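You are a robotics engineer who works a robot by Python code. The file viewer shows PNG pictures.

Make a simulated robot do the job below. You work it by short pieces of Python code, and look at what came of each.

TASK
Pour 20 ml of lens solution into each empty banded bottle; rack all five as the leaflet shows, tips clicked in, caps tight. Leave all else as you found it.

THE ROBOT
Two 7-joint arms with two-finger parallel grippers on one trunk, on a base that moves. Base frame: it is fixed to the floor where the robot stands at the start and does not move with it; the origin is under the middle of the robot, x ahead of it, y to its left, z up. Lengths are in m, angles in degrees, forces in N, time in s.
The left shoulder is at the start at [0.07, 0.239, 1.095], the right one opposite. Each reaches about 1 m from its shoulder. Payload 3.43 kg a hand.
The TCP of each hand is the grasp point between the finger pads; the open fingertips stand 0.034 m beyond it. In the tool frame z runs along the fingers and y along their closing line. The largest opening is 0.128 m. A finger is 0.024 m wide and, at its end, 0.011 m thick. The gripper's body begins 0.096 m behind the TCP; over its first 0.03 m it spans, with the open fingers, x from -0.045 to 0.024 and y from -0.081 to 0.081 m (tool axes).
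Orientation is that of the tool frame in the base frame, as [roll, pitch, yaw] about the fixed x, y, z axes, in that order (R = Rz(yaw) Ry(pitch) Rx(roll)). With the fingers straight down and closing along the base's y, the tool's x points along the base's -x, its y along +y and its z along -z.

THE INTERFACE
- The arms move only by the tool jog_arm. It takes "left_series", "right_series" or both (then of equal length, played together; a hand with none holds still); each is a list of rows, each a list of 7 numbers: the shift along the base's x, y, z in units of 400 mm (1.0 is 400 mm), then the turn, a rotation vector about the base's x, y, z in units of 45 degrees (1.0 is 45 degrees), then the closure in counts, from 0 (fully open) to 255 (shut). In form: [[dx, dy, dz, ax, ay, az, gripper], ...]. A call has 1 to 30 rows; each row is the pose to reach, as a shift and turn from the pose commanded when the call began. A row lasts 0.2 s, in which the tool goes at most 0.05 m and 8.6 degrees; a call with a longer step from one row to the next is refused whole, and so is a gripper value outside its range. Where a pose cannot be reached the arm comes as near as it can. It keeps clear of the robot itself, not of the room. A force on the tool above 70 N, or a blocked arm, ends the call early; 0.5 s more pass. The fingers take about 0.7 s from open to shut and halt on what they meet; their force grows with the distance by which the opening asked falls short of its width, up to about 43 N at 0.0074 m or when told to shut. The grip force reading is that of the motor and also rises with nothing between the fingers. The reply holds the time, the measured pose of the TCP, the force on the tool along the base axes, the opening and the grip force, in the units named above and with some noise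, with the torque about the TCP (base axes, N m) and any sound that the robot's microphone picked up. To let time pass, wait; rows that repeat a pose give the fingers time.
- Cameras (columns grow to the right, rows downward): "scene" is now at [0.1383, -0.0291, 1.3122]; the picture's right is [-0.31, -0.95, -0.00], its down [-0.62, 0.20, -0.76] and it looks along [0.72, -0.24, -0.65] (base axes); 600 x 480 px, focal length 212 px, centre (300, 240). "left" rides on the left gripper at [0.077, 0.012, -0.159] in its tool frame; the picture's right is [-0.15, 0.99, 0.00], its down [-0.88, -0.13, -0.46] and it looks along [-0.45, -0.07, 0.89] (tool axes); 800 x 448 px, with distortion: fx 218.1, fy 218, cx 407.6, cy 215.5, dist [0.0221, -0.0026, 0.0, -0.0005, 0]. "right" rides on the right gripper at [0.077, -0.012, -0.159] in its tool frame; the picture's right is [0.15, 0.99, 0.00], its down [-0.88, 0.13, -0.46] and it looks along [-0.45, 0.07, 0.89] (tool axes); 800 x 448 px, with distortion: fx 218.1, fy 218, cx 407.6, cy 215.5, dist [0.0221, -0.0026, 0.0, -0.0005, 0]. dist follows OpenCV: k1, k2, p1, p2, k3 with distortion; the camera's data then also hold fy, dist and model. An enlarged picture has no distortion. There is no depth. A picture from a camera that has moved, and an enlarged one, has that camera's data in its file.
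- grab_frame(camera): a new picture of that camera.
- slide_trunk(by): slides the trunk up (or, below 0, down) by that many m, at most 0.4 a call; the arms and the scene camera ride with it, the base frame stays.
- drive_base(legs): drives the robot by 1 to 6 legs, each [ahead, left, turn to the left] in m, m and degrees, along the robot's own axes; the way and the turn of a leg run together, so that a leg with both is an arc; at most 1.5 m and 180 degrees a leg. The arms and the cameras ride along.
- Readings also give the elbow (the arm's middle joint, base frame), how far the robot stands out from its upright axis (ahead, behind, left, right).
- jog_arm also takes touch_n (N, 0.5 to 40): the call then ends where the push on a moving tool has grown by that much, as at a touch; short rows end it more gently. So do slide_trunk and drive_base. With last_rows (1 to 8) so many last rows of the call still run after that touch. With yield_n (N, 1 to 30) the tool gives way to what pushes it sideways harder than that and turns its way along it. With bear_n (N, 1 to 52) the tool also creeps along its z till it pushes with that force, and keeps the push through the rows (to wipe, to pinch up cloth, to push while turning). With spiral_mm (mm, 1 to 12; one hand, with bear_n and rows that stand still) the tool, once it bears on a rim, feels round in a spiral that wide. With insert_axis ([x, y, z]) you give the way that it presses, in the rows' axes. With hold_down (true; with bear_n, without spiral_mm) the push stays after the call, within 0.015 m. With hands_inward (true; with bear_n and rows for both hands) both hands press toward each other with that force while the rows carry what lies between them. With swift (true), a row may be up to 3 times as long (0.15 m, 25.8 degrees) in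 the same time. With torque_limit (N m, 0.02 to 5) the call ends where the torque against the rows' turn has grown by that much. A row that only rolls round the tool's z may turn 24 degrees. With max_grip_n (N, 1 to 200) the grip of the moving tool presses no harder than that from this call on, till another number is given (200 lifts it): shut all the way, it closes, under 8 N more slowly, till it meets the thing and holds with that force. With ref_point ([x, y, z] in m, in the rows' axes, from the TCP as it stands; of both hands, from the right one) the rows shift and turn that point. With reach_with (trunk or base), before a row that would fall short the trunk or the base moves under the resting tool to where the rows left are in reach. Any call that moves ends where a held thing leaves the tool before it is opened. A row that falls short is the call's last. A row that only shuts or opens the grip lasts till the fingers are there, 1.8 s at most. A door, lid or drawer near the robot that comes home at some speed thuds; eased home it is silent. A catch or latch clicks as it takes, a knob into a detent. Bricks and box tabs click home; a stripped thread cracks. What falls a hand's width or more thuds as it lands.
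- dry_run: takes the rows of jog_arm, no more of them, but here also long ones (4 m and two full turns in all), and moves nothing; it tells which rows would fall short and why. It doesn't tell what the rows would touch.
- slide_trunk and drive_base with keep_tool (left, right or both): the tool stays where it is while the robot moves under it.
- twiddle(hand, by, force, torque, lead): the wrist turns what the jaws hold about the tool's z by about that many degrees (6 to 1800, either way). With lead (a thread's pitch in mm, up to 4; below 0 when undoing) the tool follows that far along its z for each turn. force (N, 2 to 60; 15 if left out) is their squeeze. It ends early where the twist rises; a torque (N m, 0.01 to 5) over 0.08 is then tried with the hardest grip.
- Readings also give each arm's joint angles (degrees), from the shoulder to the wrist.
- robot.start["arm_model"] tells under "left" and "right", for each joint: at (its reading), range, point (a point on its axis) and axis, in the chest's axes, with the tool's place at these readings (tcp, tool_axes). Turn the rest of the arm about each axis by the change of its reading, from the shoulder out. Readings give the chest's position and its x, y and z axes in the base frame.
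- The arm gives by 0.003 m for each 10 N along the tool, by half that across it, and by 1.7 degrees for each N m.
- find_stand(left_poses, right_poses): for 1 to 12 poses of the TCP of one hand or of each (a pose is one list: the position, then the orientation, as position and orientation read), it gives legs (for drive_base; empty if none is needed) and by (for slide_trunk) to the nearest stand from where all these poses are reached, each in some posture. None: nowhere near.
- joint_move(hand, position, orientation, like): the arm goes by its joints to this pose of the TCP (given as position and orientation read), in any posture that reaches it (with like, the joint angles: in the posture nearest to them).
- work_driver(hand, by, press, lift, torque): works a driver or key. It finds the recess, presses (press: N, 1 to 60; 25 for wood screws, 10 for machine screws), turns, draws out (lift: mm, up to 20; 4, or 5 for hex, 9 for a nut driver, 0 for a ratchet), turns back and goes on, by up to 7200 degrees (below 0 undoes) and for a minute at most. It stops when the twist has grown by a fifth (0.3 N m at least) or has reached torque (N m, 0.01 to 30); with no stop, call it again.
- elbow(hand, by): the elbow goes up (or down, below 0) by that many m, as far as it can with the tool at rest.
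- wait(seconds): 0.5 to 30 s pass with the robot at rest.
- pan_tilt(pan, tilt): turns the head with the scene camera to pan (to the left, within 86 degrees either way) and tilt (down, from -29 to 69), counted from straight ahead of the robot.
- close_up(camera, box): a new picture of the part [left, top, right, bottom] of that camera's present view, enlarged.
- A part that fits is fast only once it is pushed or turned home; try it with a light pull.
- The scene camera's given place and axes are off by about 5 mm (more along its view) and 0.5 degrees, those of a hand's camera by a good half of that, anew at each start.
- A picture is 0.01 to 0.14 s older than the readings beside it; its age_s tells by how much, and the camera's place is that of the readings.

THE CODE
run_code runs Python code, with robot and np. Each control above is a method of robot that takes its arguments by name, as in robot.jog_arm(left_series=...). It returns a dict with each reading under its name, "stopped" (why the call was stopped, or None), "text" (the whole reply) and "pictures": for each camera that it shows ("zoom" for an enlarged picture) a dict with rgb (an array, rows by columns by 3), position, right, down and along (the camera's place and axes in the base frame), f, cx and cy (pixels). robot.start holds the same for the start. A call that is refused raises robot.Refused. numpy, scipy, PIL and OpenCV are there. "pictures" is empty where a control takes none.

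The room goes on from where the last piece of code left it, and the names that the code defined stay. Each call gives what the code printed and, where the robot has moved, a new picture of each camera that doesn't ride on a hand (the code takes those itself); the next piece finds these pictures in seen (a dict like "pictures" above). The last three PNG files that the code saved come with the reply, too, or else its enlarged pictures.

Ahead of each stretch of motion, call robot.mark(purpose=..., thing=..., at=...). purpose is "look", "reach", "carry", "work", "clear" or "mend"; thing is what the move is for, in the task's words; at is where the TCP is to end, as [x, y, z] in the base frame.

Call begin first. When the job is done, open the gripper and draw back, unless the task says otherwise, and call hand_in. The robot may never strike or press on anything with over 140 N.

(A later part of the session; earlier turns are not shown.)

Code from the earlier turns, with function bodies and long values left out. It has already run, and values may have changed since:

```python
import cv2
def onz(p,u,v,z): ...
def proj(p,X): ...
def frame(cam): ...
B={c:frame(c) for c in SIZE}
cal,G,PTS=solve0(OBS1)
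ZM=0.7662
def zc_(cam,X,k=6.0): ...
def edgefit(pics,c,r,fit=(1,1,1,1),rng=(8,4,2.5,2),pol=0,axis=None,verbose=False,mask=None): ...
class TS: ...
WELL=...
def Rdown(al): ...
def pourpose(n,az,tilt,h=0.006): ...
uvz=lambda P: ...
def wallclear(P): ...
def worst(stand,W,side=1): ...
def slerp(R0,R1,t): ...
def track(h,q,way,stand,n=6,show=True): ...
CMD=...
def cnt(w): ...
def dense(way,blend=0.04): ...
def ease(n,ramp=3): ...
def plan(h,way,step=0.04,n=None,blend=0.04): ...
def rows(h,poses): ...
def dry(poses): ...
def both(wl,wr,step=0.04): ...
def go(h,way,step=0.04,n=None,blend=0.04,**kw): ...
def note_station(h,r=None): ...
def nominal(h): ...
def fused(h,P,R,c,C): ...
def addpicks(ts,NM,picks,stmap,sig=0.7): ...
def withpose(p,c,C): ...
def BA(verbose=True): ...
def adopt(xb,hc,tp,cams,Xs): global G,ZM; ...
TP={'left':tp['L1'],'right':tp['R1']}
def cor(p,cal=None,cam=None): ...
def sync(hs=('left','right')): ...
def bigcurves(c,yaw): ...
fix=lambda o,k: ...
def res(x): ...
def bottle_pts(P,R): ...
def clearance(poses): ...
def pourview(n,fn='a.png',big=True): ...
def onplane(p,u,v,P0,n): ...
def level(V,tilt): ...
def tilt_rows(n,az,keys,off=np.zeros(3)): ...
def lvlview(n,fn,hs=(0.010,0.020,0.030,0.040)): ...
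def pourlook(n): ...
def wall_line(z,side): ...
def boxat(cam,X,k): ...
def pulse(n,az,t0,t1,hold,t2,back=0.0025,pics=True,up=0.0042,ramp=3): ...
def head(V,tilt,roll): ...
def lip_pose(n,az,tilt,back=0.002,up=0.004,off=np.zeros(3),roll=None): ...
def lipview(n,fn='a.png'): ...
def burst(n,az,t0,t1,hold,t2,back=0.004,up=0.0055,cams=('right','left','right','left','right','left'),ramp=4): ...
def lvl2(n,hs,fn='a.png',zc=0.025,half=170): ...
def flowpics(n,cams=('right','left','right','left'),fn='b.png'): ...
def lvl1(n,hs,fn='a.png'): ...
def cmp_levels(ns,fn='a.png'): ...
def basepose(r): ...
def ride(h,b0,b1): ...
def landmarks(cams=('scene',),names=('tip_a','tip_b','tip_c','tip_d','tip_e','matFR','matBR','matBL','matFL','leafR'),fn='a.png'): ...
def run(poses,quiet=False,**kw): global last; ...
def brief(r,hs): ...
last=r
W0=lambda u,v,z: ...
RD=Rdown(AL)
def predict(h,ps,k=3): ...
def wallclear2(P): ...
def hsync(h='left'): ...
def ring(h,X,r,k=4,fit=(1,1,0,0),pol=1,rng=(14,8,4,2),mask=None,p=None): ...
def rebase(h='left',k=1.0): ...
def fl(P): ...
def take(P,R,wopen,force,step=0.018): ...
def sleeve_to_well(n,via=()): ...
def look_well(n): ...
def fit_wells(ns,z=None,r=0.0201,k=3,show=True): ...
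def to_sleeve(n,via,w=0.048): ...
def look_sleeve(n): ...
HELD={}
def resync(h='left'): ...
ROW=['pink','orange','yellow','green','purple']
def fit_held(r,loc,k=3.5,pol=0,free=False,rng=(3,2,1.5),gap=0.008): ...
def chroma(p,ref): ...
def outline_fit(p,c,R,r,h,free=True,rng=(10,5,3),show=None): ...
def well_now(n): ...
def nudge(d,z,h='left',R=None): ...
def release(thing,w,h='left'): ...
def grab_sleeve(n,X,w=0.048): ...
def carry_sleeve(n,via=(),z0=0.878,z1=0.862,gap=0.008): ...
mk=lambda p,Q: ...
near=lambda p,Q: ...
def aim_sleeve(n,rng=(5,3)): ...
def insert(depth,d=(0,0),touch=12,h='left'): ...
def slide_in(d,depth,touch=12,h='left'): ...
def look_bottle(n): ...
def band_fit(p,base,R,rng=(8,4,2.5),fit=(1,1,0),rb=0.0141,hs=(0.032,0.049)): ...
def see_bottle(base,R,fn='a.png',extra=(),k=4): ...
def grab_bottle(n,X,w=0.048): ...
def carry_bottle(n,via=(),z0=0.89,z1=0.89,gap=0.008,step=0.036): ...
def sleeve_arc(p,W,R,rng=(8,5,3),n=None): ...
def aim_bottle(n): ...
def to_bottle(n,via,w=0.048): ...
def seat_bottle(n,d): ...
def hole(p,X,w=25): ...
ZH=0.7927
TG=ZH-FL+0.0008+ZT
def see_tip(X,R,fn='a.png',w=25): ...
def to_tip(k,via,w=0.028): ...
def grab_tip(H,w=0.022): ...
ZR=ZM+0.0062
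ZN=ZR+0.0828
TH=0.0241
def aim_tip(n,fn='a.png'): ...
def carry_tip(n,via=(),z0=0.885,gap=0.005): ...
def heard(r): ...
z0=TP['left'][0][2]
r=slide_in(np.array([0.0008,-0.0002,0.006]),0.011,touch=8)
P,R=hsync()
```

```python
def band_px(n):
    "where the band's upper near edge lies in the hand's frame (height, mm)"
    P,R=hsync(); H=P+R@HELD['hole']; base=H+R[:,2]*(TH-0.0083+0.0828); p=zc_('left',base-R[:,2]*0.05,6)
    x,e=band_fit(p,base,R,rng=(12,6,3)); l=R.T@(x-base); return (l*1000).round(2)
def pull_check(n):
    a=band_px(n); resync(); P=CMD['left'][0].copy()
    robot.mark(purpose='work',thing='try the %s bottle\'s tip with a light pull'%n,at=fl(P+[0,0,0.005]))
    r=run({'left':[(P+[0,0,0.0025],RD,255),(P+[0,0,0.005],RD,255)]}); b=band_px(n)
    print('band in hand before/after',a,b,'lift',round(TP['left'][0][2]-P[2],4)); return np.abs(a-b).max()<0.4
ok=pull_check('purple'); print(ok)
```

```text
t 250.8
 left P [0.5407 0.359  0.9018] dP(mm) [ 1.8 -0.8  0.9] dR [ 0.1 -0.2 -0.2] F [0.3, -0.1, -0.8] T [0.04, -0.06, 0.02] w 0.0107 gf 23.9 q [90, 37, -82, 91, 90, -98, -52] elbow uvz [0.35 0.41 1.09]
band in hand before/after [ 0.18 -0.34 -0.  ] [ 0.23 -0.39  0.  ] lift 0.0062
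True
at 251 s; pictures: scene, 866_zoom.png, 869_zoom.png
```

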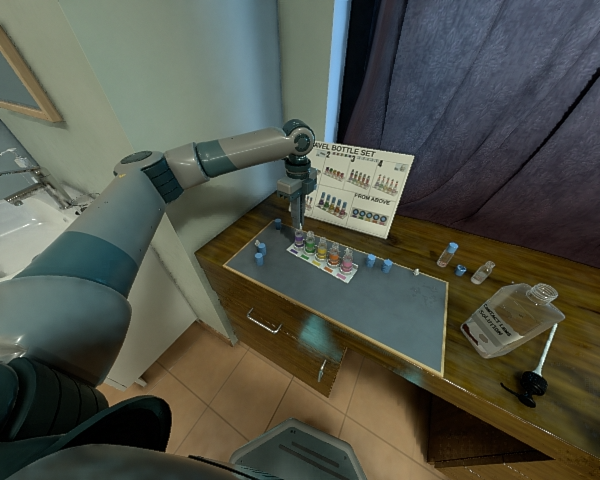

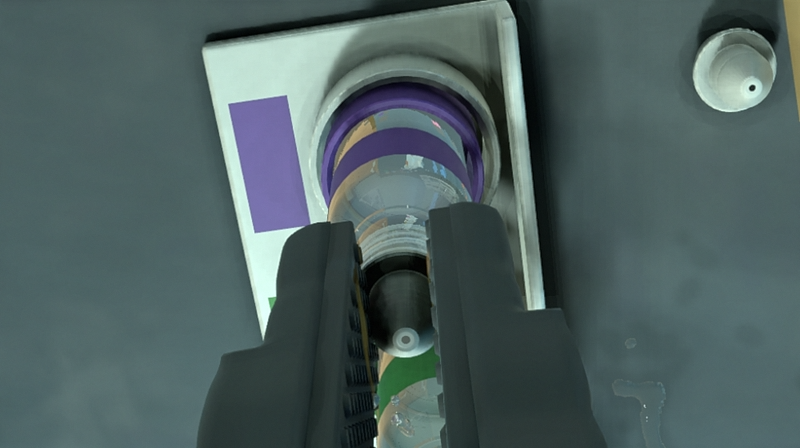

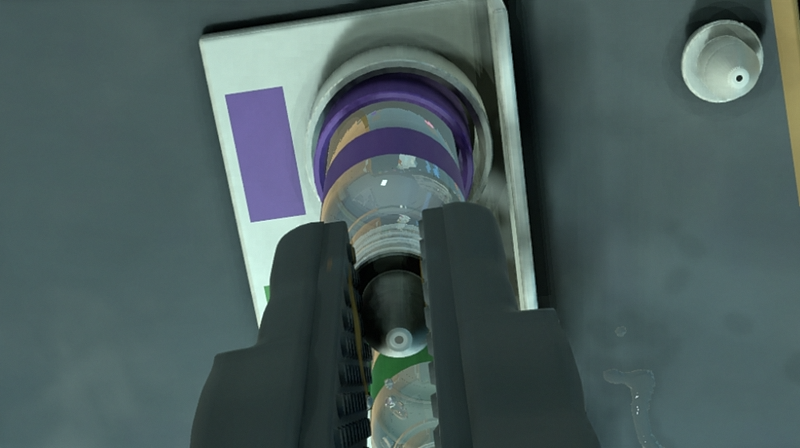

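```python
def set_back(n,dz=0.006):
    P=CMD['left'][0].copy(); robot.mark(purpose='carry',thing='%s bottle back down in its sleeve'%n,at=fl(P-[0,0,dz]))
    r=run({'left':[(P-[0,0,dz*0.55],RD,255),(P-[0,0,dz],RD,255)]}); hsync(); resync(); CMD['left'][0][2]-=0.0003*max(0,r['left_wrist_force'][2]-0.5)
    release('dropper tip',0.022)
set_back('purple',0.0058); P=CMD['left'][0]
H,F,p=to_tip('tip_c',[(P[0],P[1],0.922),(*PTS['tip_c'][:2],0.915)])
```

```text
t 251.6
 left P [0.5381 0.3585 0.8946] dP(mm) [-0.8 -1.3 -0.5] dR [ 0.2 -0.2 -0.2] F [1.2, 0.9, 1.2] T [-0.02, -0.06, 0.0] w 0.0107 gf 24.6 q [89, 37, -82, 92, 89, -98, -52] elbow uvz [0.35 0.41 1.09]
end q [ 87.  28. -89.  73.  88. -89. -62.] err 0.0 elbow [0.39 0.36 1.08] wall clearance 0.031
t 253.8
 left P [0.6087 0.3788 0.8357] dP(mm) [-1.3  3.4  2.2] dR [-0.   0.  -0.1] F [0.5, 0.2, -0.8] T [-0.04, 0.0, 0.01] w 0.0283 gf 0.1 q [86, 29, -84, 73, 85, -93, -63] elbow uvz [0.39 0.36 1.06]
hole in tool [-3.5  1.1 43.1] flange [-3.2  1.2 57.5]
at 254 s; pictures: scene, a.png
```

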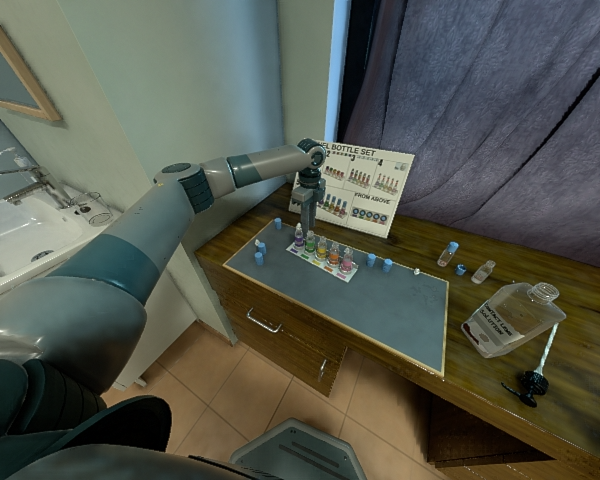

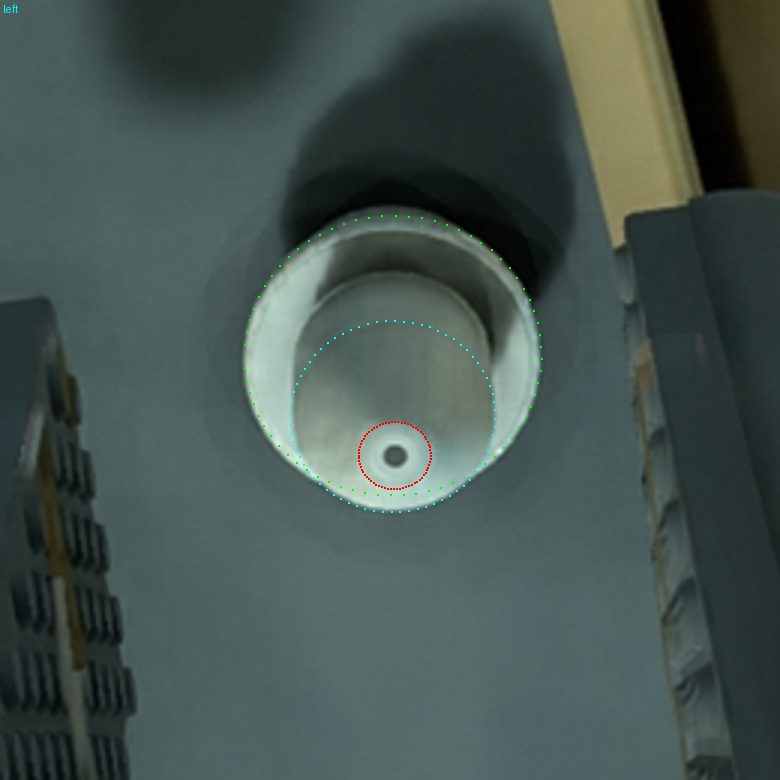

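```python
w=grab_tip(H)
if 0.0095<w<0.0125: d=carry_tip('green',via=[(0.596,0.345,0.922)],z0=0.89)
```

```text
t 255.7
 left P [0.6122 0.3757 0.8137] dP(mm) [ 1.9  0.  -0.2] dR [-0.   0.3 -0.1] F [-0.09, -0.15, 1.0] T [0.02, 0.01, -0.02] w 0.0101 gf 28.4 q [84, 28, -84, 73, 84, -91, -63] elbow uvz [0.39 0.35 1.05]
hole in tool [-0.4 -0.2 21.6] flange [ 0.4  0.4 36. ]
t 257.8
 left P [0.5447 0.31   0.9066] dP(mm) [-2.1 -1.3 -1.7] dR [-0.1 -0.   0. ] F [0.8, -0.7, 0.2] T [0.01, 0.02, -0.02] w 0.0101 gf 28.5 q [90, 33, -81, 94, 90, -99, -46] elbow uvz [0.37 0.39 1.09]
hole in tool [ 0.  -2.9 21.6] bottle - well [2.  0.6] 0.16 plug - band axis [-6.6 -1.8  3.5] plug - mouth [-6.7 -2.1  3.5]
at 258 s; pictures: scene, a.png, b.png
```

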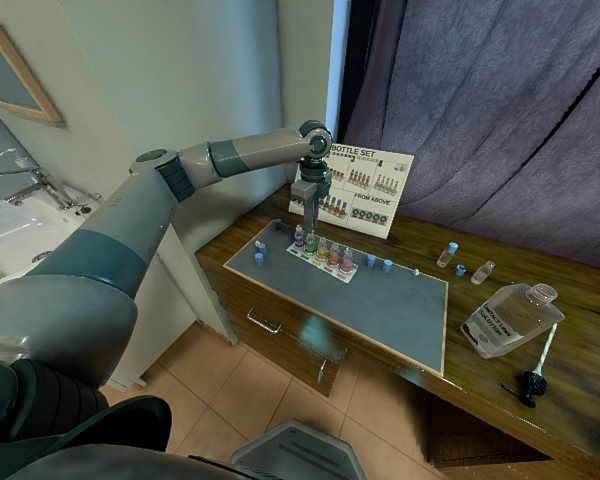

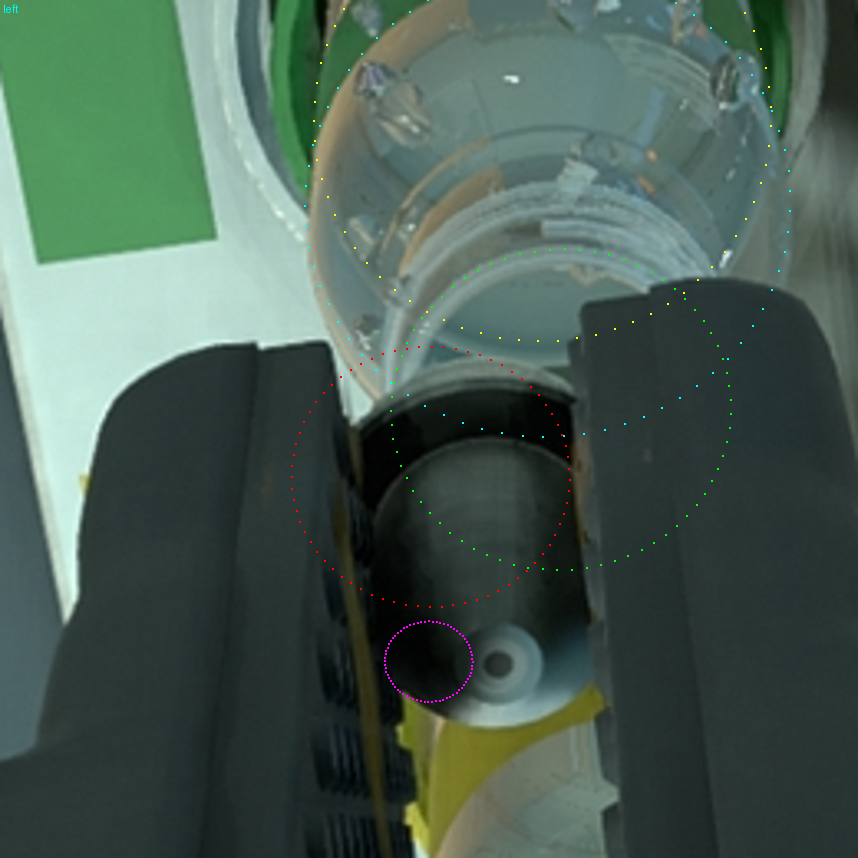

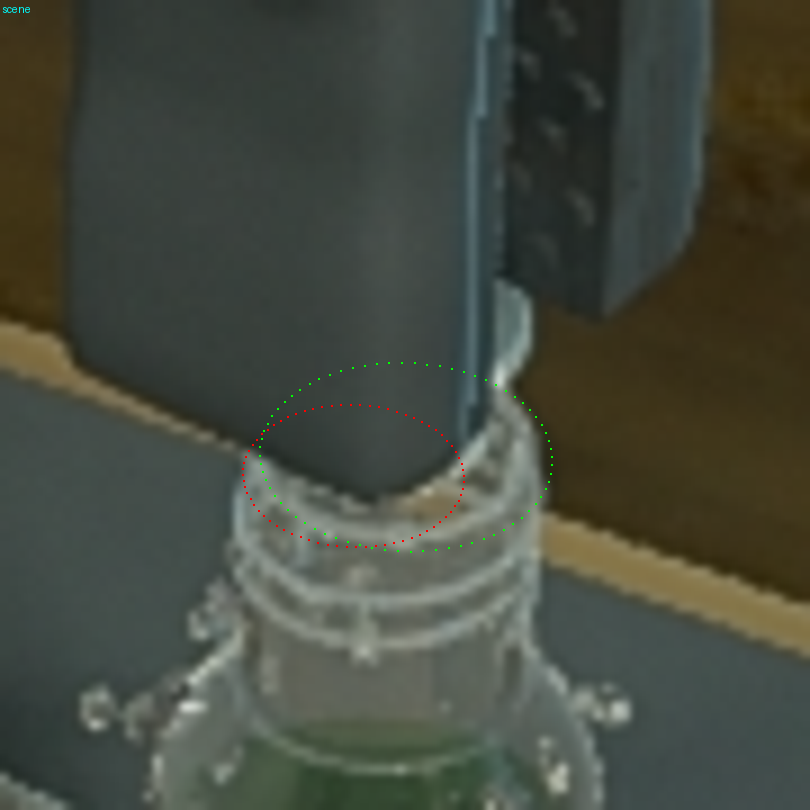

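```python
def hole(p,X,w=25):
    im=np.log(np.asarray(p['rgb']).astype('float32').mean(2)+8); u=proj(p,np.array(X)[None])[0]; x0,y0=int(round(u[0])),int(round(u[1]))
    s=p['f']*0.00065/((np.array(X)-p['position'])@p['along']); k=int(np.ceil(s*2.0))
    yy,xx=np.mgrid[-k:k+1,-k:k+1]; rr=np.hypot(xx,yy); a=(rr<=s*0.9)*1.0; b=((rr>=s*1.2)&(rr<=s*2.0))*1.0
    sc=cv2.filter2D(im,-1,(b/b.sum()-a/a.sum()).astype('float32')); c=sc[y0-w:y0+w+1,x0-w:x0+w+1]; j=np.unravel_index(c.argmax(),c.shape); cy,cx=j[0]+y0-w,j[1]+x0-w
    f=lambda m,z,q:0.5*(m-q)/(m-2*z+q)
    return np.array([cx+f(sc[cy,cx-1],sc[cy,cx],sc[cy,cx+1]),cy+f(sc[cy-1,cx],sc[cy,cx],sc[cy+1,cx])])
d=aim_tip('green')
```

```text
hole in tool [-0.6  0.1 21.6] bottle - well [2.  0.6] 0.23 plug - band axis [-3.5 -2.   3.5] plug - mouth [-3.6 -2.2  3.5]
at 258 s; pictures: a.png, b.png
```

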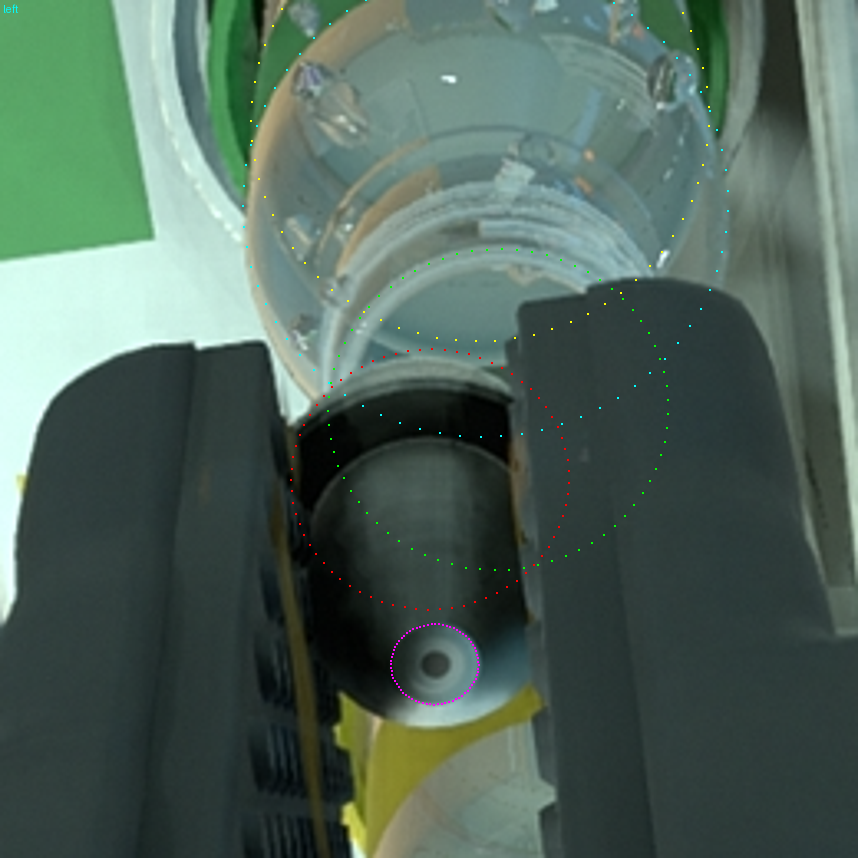

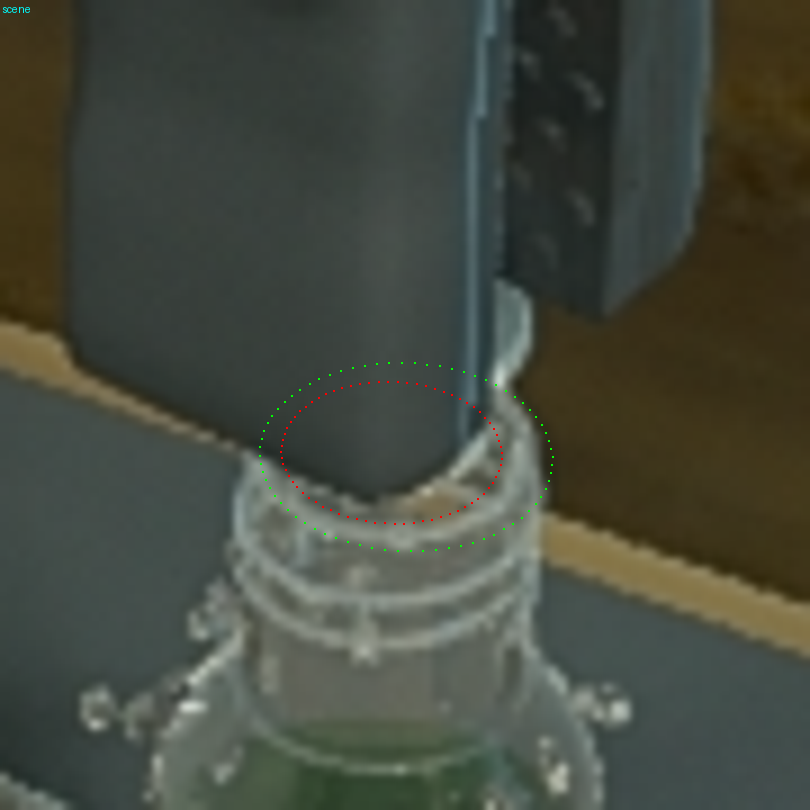

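```python
def click_tip(n,d):
    robot.mark(purpose='work',thing='click the tip into the %s bottle'%n,at=fl(CMD['left'][0]-[d[0],d[1],d[2]+0.008]))
    r=slide_in(np.array([d[0],d[1]+0.0002,d[2]]),0.0125,touch=9); P,R=hsync()
    depth=ZN-(P+R@HELD['hole'])[2]+TH; print('plug depth',round(depth,4),heard(r)); return any('snap' in l or 'click' in l for l in heard(r))
P=CMD['left'][0].copy(); run({'left':[(P+[0.0025,0.0012,-0.0003],RD,255),(P+[0.0036,0.0018,-0.001],RD,255)]})
d=aim_tip('green')
if np.hypot(*d[:2])<0.0015: s=click_tip('green',d)
```

```text
t 258.5
 left P [0.55   0.3135 0.9053] dP(mm) [-0.4  0.4 -2. ] dR [-0.1 -0.   0. ] F [0.3, -0.4, 0.1] T [0.02, 0.01, 0.01] w 0.0101 gf 28.7 q [90, 33, -81, 93, 90, -99, -47] elbow uvz [0.37 0.38 1.09]
hole in tool [-0.6  0.1 21.6] bottle - well [3.3 0.8] 0.25 plug - band axis [-0.2  0.4  2.8] plug - mouth [-0.2  0.2  2.8]
t 260.5 STOP: stopped in row 6 (left hand): the force on the tool changed by as much as was asked; the commanded pose now lies on the row's line, as far along as the tool got
 left P [0.5499 0.3117 0.8958] dP(mm) [-0.7 -0.8 -0.1] dR [-0.1 -0.   0. ] F [-0.2, 0.4, -0.4] T [-0.01, 0.01, -0.01] w 0.0101 gf 28.5 q [89, 33, -81, 93, 89, -98, -47] elbow uvz [0.37 0.39 1.08]
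  * heard: snap
  * stopped in row 6 (left hand): the force on the tool changed by as much as was asked; the commanded pose now lies on the row's line, as far along as the tool got
plug depth 0.0075 ['heard: snap']
at 261 s; pictures: scene, a.png, b.png
```

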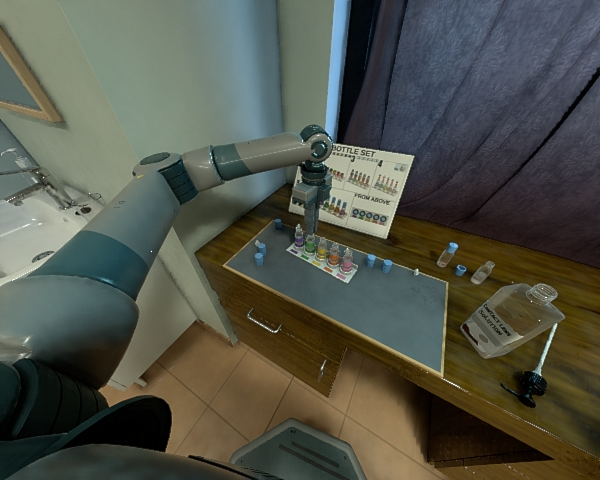

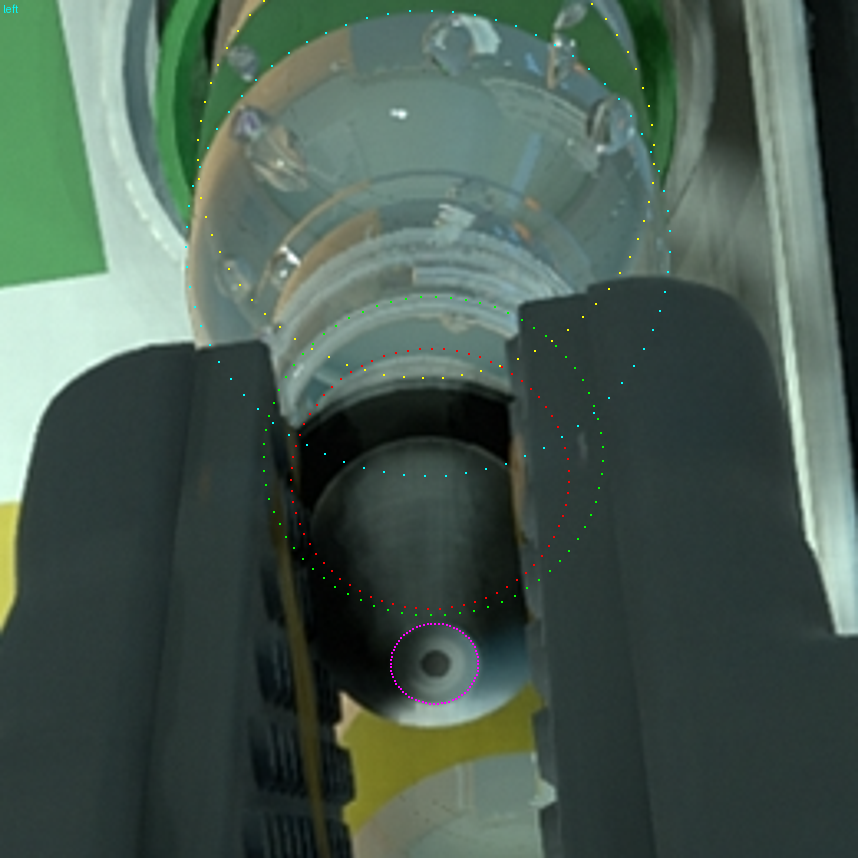

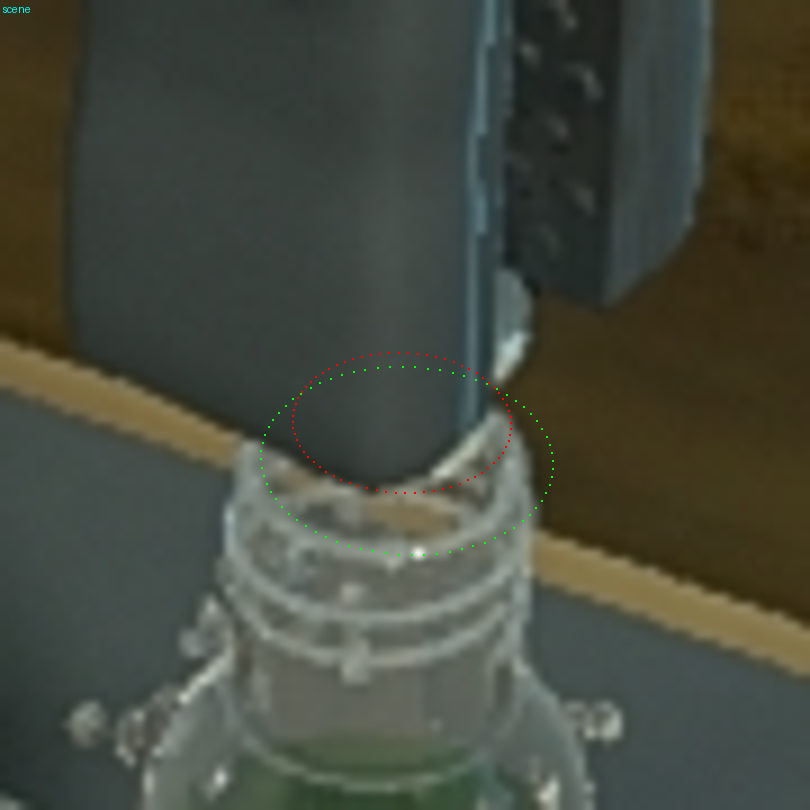

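```python
ok=pull_check('green')
if ok:
    set_back('green',0.0058); P=CMD['left'][0]
    H,F,p=to_tip('tip_e',[(P[0],P[1],0.924),(0.50,0.375,0.922),(*PTS['tip_e'][:2],0.875)])
```

```text
t 261.5
 left P [0.5508 0.3097 0.8997] dP(mm) [ 0.9 -1.9 -1.1] dR [-0.  0.  0.] F [-0.7, 0.6, -0.4] T [0.05, 0.0, 0.0] w 0.0101 gf 28.2 q [89, 33, -81, 93, 90, -99, -47] elbow uvz [0.37 0.38 1.09]
band in hand before/after [-0.2  -0.48 -0.  ] [-0.05 -0.6   0.  ] lift 0.0045
t 262.3
 left P [0.5518 0.3122 0.8956] dP(mm) [1.9 0.6 0.6] dR [-0.1 -0.   0. ] F [0.1, 0.1, 2.0] T [-0.02, 0.04, 0.0] w 0.0101 gf 28.5 q [89, 33, -81, 93, 89, -98, -47] elbow uvz [0.37 0.38 1.08]
end q [ 87.  54. -90.  97.  88. -88. -63.] err 0.0 elbow [0.25 0.49 1.08] wall clearance 0.021
t 265.1
 left P [0.4408 0.4695 0.8304] dP(mm) [-0.6 -0.4 -3.1] dR [-0.3 -0.  -0.1] F [0.0, 0.7, -0.2] T [-0.01, -0.01, -0.02] w 0.0274 gf 0.1 q [81, 54, -80, 98, 86, -93, -64] elbow uvz [0.25 0.49 1.05]
hole in tool [-3.6  2.  39.2] flange [-2.7  1.4 53.6]
at 265 s; pictures: scene, a.png
```

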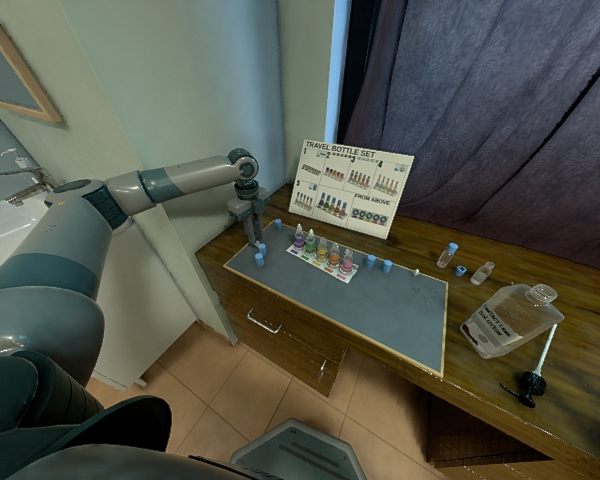

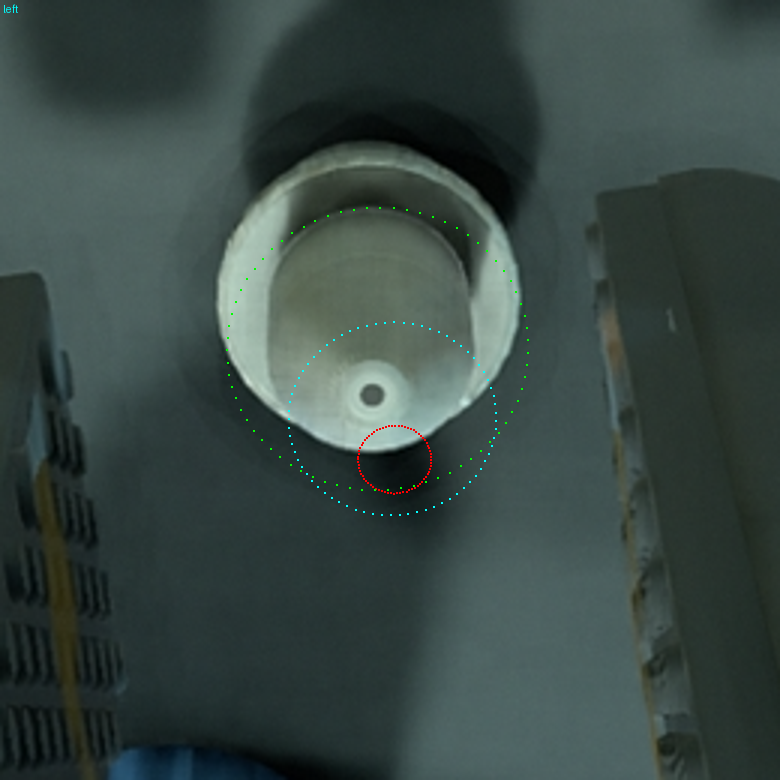

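```python
def hole(p,X,w=25):
    im=np.log(np.asarray(p['rgb']).astype('float32').mean(2)+8); u=proj(p,np.array(X)[None])[0]; x0,y0=int(round(u[0])),int(round(u[1]))
    s=p['f']*0.00065/((np.array(X)-p['position'])@p['along']); k=int(np.ceil(s*2.0))
    yy,xx=np.mgrid[-k:k+1,-k:k+1]; rr=np.hypot(xx,yy); a=(rr<=s*0.9)*1.0; b=((rr>=s*1.2)&(rr<=s*2.0)); an=np.arctan2(yy,xx)
    cen=cv2.filter2D(im,-1,(a/a.sum()).astype('float32')); secs=[]
    for i in range(4):
        m=(b&(np.cos(an-i*np.pi/2)>0.7))*1.0; secs.append(cv2.filter2D(im,-1,(m/m.sum()).astype('float32'))-cen)
    rob=np.min(secs,0)+0.1*np.mean(secs,0); sc=np.mean(secs,0)
    c=rob[y0-w:y0+w+1,x0-w:x0+w+1]; j=np.unravel_index(c.argmax(),c.shape); cy,cx=j[0]+y0-w,j[1]+x0-w
    c=sc[cy-1:cy+2,cx-1:cx+2]; j=np.unravel_index(c.argmax(),c.shape); cy,cx=cy+j[0]-1,cx+j[1]-1
    f=lambda m,z,q:float(np.clip(0.5*(m-q)/(m-2*z+q),-0.7,0.7))
    return np.array([cx+f(sc[cy,cx-1],sc[cy,cx],sc[cy,cx+1]),cy+f(sc[cy-1,cx],sc[cy,cx],sc[cy+1,cx])])
H,F,p=see_tip(np.array([*PTS['tip_e'][:2],ZH]),RD,w=35)
```

```text
hole in tool [ 0.3  1.3 39.2] flange [ 0.7  1.4 53.6]
at 265 s; pictures: a.png
```

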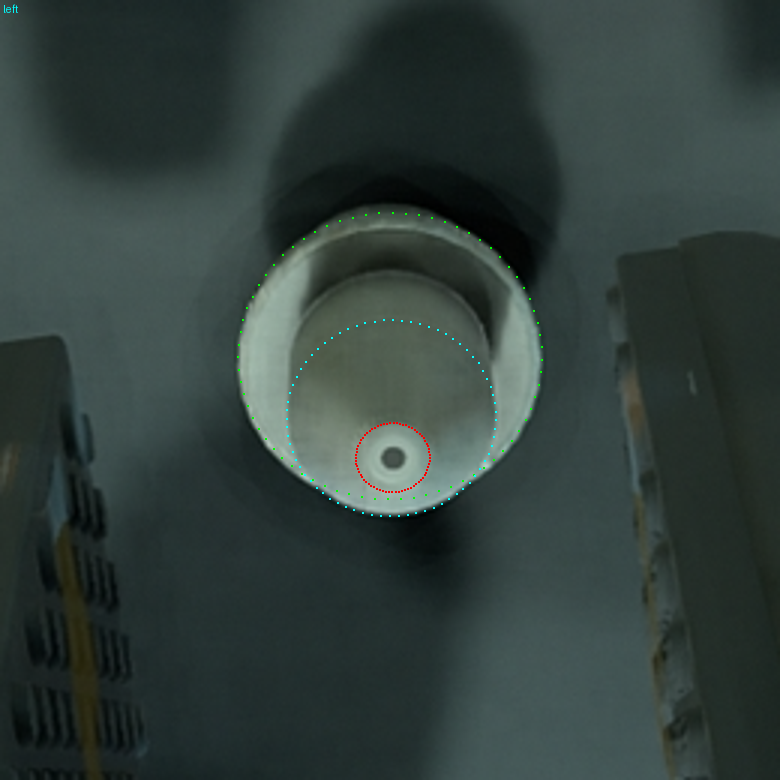

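```python
for m,s in zip(ROW,(0.0008,0.001,0.0013,0.0018,0.0005)): WELL[m]=np.array(WELL[m])+[s,0.0002]
w=grab_tip(H)
if 0.0095<w<0.0125: d=carry_tip('yellow',via=[(0.505,0.32,0.924)],z0=0.875,gap=0.006)
```

```text
t 267.4
 left P [0.4422 0.4701 0.8131] dP(mm) [-0.1  0.5 -0.8] dR [-0.1 -0.  -0.2] F [-0.05, 0.19, -0.01] T [0.01, -0.01, 0.04] w 0.0102 gf 24.1 q [81, 54, -82, 97, 85, -91, -64] elbow uvz [0.25 0.49 1.05]
hole in tool [-3.2 -4.1 20.8] flange [-3.1 -4.8 35.2]
t 270.0
 left P [0.5555 0.2703 0.9059] dP(mm) [-3.3  1.  -2.6] dR [0.1 0.  0. ] F [-0.1, 0.3, 0.1] T [-0.04, 0.02, 0.02] w 0.0101 gf 25.0 q [89, 29, -80, 94, 90, -99, -42] elbow uvz [0.39 0.36 1.09]
hole in tool [-4.1 -5.  20.8] bottle - well [ 0.  -0.1] 0.26 plug - band axis [-3.6 -0.2  3.9] plug - mouth [-3.7 -0.5  3.9]
at 270 s; pictures: scene, a.png, b.png
```

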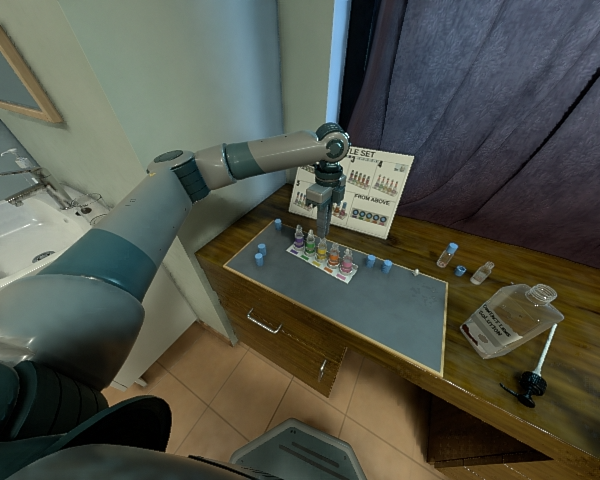

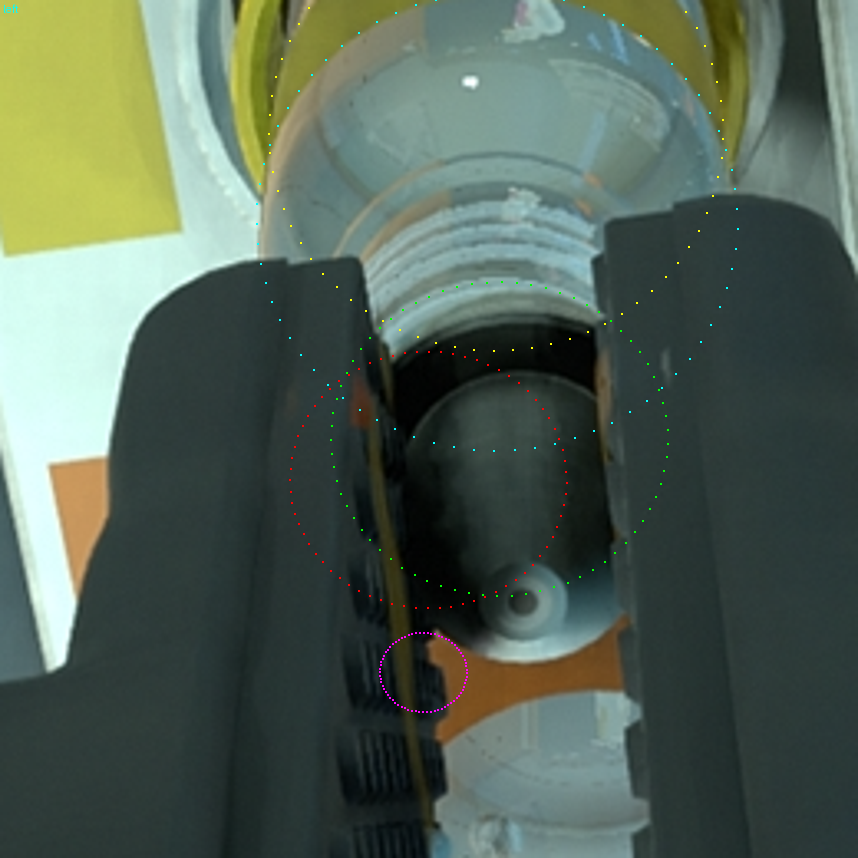

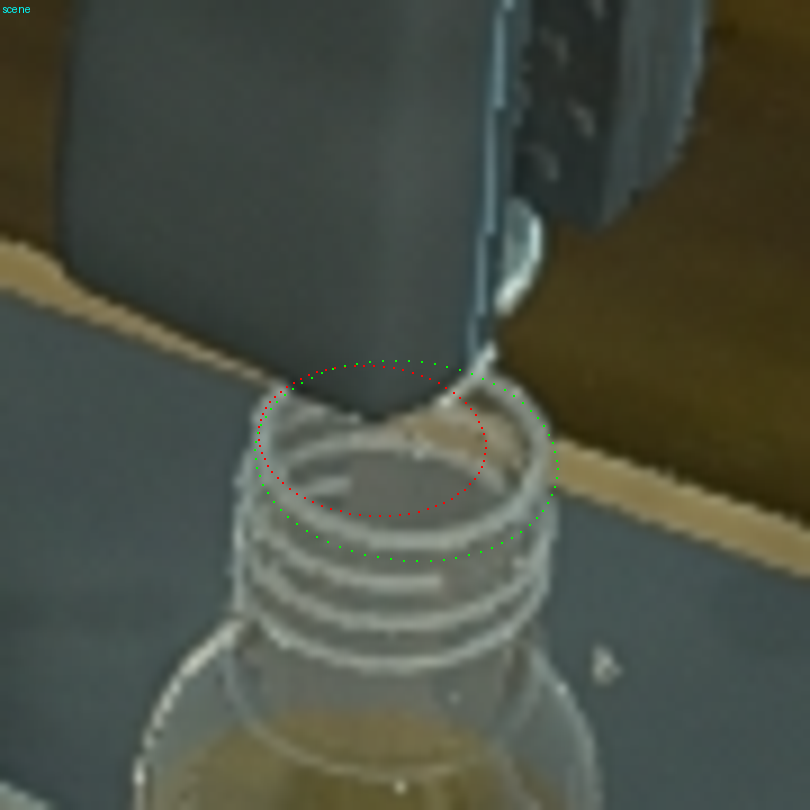

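```python
def hole_held(p,P,R,z):
    im=np.asarray(p['rgb']).astype('float32').mean(2); X=P+R@[0,0,z]
    s=p['f']*0.00065/((X-p['position'])@p['along']); k=int(np.ceil(s*2.0))
    yy,xx=np.mgrid[-k:k+1,-k:k+1]; rr=np.hypot(xx,yy); a=(rr<=s*0.9)*1.0; b=((rr>=s*1.2)&(rr<=s*2.0)); an=np.arctan2(yy,xx)
    cen=cv2.filter2D(im,-1,(a/a.sum()).astype('float32')); secs=[]
    for i in range(4):
        m=(b&(np.cos(an-i*np.pi/2)>0.7))*1.0; secs.append(cv2.filter2D(im,-1,(m/m.sum()).astype('float32'))-cen)
    sc=(np.median(secs,0)+np.min(secs,0)).astype('float32')
    g=np.array([[x,y,z] for x in np.arange(-0.007,0.007,0.00005) for y in np.arange(-0.0005,0.00051,0.00005)]); uv=proj(p,P+g@R.T).astype('float32')
    v=cv2.remap(sc,uv[None,:,0],uv[None,:,1],cv2.INTER_CUBIC)[0]; return g[v.argmax()]
def grab_tip(H,w=0.022):
    resync(); P=np.array([H[0],H[1],TG+0.0004]); take(P,RD,w,30); P,R=hsync(); resync()
    z=P[2]-ZH; HELD['hole']=hole_held(zc_('left',P+R@[0,0,z+0.01],6),P,R,z); print('hole in tool',(HELD['hole']*1000).round(1))
    return last['left_gripper_width']
def aim_tip(n,fn='a.png'):
    P,R=hsync(); H0=P+R@HELD['hole']; p=zc_('left',H0+R[:,2]*0.022,6); l=hole_held(p,P,R,HELD['hole'][2]); H=P+R@l; bot=H+R[:,2]*TH
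    x,e=band_fit(p,np.array([*WELL[n],ZR]),RD,rng=(18,10,4,2.5),); M=x+[0,0,0.0828]
    near=lambda p,Q:((Q-M)@R[:,0]>0.003)*1.0
    m,em=edgefit([p],M,0.0087,(1,1,0,0),rng=(4,3,2),pol=1,mask=near); HELD['hole']=l
    print('hole in tool',(l*1000).round(1),'bottle - well',((x[:2]-WELL[n])*1000).round(1),round(e,2),'plug - band axis',((bot-M)*1000).round(1),'plug - mouth',((bot-m[:3])*1000).round(1))
    t=TS(1,150,2.8); t.add(p,H+R[:,2]*0.04,[(bot-R[:,2]*0.0012,0.007),(M,0.0087),(x+[0,0,0.049],0.0141),(x+[0,0,0.032],0.0141),(H,0.002)]); t.save(fn)
    return bot-M
d=aim_tip('yellow')
```

```text
hole in tool [-1.3 -0.  20.8] bottle - well [-0.  -0.1] 0.26 plug - band axis [0.9 3.4 3.9] plug - mouth [0.8 3.1 3.9]
at 270 s; pictures: a.png
```

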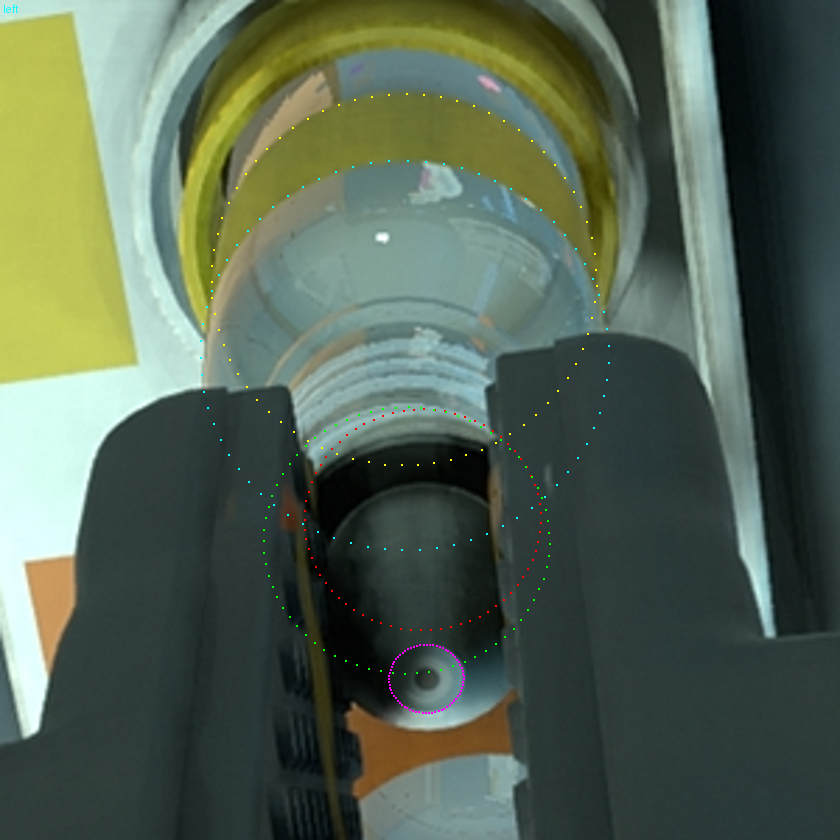

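```python
def tip_home(n,d):
    if np.hypot(*d[:2])>0.002:
        P=CMD['left'][0].copy(); dz=max(0,d[2]-0.0028); run({'left':[(P-[d[0]*0.7,d[1]*0.7,dz*0.4],RD,255),(P-[d[0],d[1]+0.0002,dz],RD,255)]},quiet=True)
        d=aim_tip(n)
        if np.hypot(*d[:2])>0.002: return False
    return click_tip(n,d)
s=tip_home('yellow',d)
if s: print(pull_check('yellow'))
```

```text
hole in tool [-1.3  0.  20.8] bottle - well [ 2.4 -0.6] 0.28 plug - band axis [ 1.  -1.5  5.2] plug - mouth [ 0.9 -1.7  5.2]
t 272.2
 left P [0.5566 0.2648 0.8959] dP(mm) [-0.3 -2.1  6.1] dR [ 0.1 -0.2 -0.2] F [-0.2, -0.7, 8.8] T [0.0, 0.04, 0.02] w 0.0104 gf 26.6 q [88, 29, -81, 95, 89, -98, -41] elbow uvz [0.39 0.36 1.08]
plug depth 0.0056 []
at 272 s; pictures: scene, a.png
```

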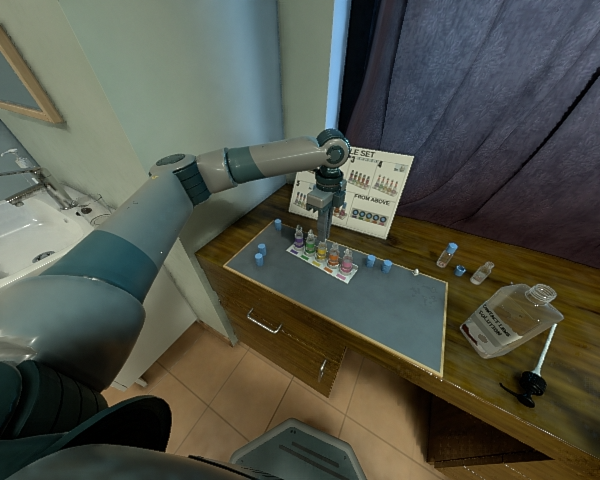

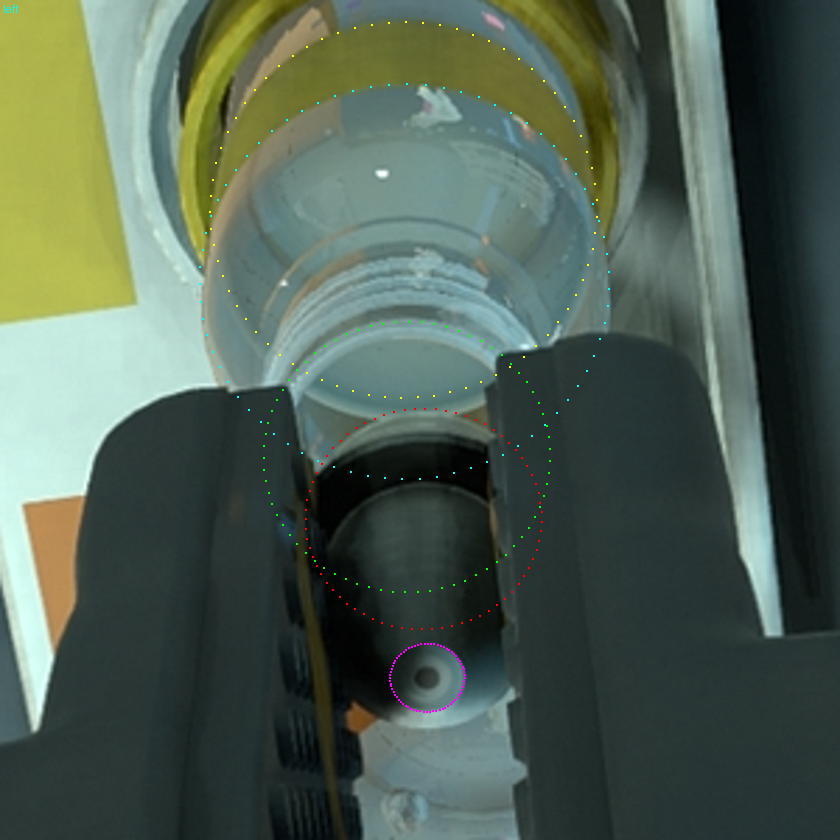

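```python
P=CMD['left'][0].copy()
r=run({'left':[(P-[0,0,0.0015],RD,255),(P-[0,0,0.003],RD,255)]}); print(heard(r))
P,R=hsync(); print('plug depth',ZN-(P+R@HELD['hole'])[2]+TH)
```

```text
t 272.8
 left P [0.5552 0.2657 0.8937] dP(mm) [-1.7 -1.2  6.9] dR [ 0.1 -0.2 -0.2] F [-0.7, 1.1, 13.0] T [0.0, -0.03, -0.02] w 0.0104 gf 26.9 q [88, 29, -81, 95, 89, -98, -41] elbow uvz [0.39 0.36 1.08]
  * heard: snap
['heard: snap']
plug depth 0.00779498256480925
at 273 s; pictures: scene
```

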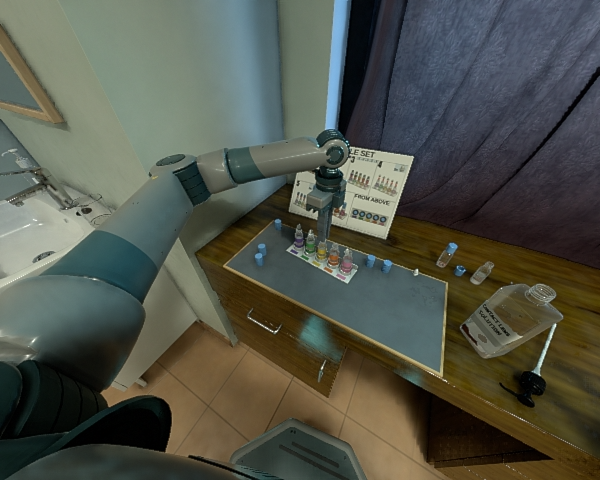

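```python
def pull_check(n):
    a=band_px(n); resync(); Z=CMD['left'][0].copy(); F=max(0,last['left_wrist_force'][2]-1); CMD['left'][0][2]-=0.00035*F
    robot.mark(purpose='work',thing='try the %s bottle\'s tip with a light pull'%n,at=fl(Z+[0,0,0.005]))
    r=run({'left':[((CMD['left'][0]+Z+[0,0,0.005])/2,RD,255),(Z+[0,0,0.005],RD,255)]},quiet=True); b=band_px(n)
    HELD['lift']=TP['left'][0][2]-Z[2]; print('band in hand before/after',a,b,'lift',round(HELD['lift'],4)); return np.abs(a-b).max()<0.45 and HELD['lift']>0.0025
ok=pull_check('yellow'); print(ok)
if ok:
    set_back('yellow',min(0.006,HELD['lift']+0.0005)); P=CMD['left'][0]
    H,F,p=to_tip('tip_b',[(P[0],P[1],0.924),(*PTS['tip_b'][:2],0.918)])
```

```text
band in hand before/after [ 0.25 -0.21  0.  ] [ 0.17 -0.04 -0.  ] lift 0.0029
True
t 274.4
 left P [0.5561 0.2665 0.8954] dP(mm) [ 0.4  1.3 -1. ] dR [-0.   0.  -0.1] F [0.4, -0.4, 3.6] T [-0.04, 0.07, 0.01] w 0.0104 gf 26.4 q [88, 29, -80, 95, 89, -99, -41] elbow uvz [0.39 0.36 1.08]
end q [ 88.  16. -91.  77.  88. -88. -46.] err 0.0 elbow [0.44 0.28 1.08] wall clearance 0.071
t 277.0
 left P [0.6349 0.2233 0.8314] dP(mm) [-1.6  3.2 -2.1] dR [-0.1  0.1 -0.1] F [0.7, -0.7, 0.2] T [-0.02, 0.02, -0.01] w 0.0283 gf 0.0 q [85, 17, -84, 78, 84, -93, -46] elbow uvz [0.43 0.28 1.06]
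hole in tool [-3.   1.  38.2] flange [-2.8  1.2 52.6]
at 277 s; pictures: scene, a.png
```

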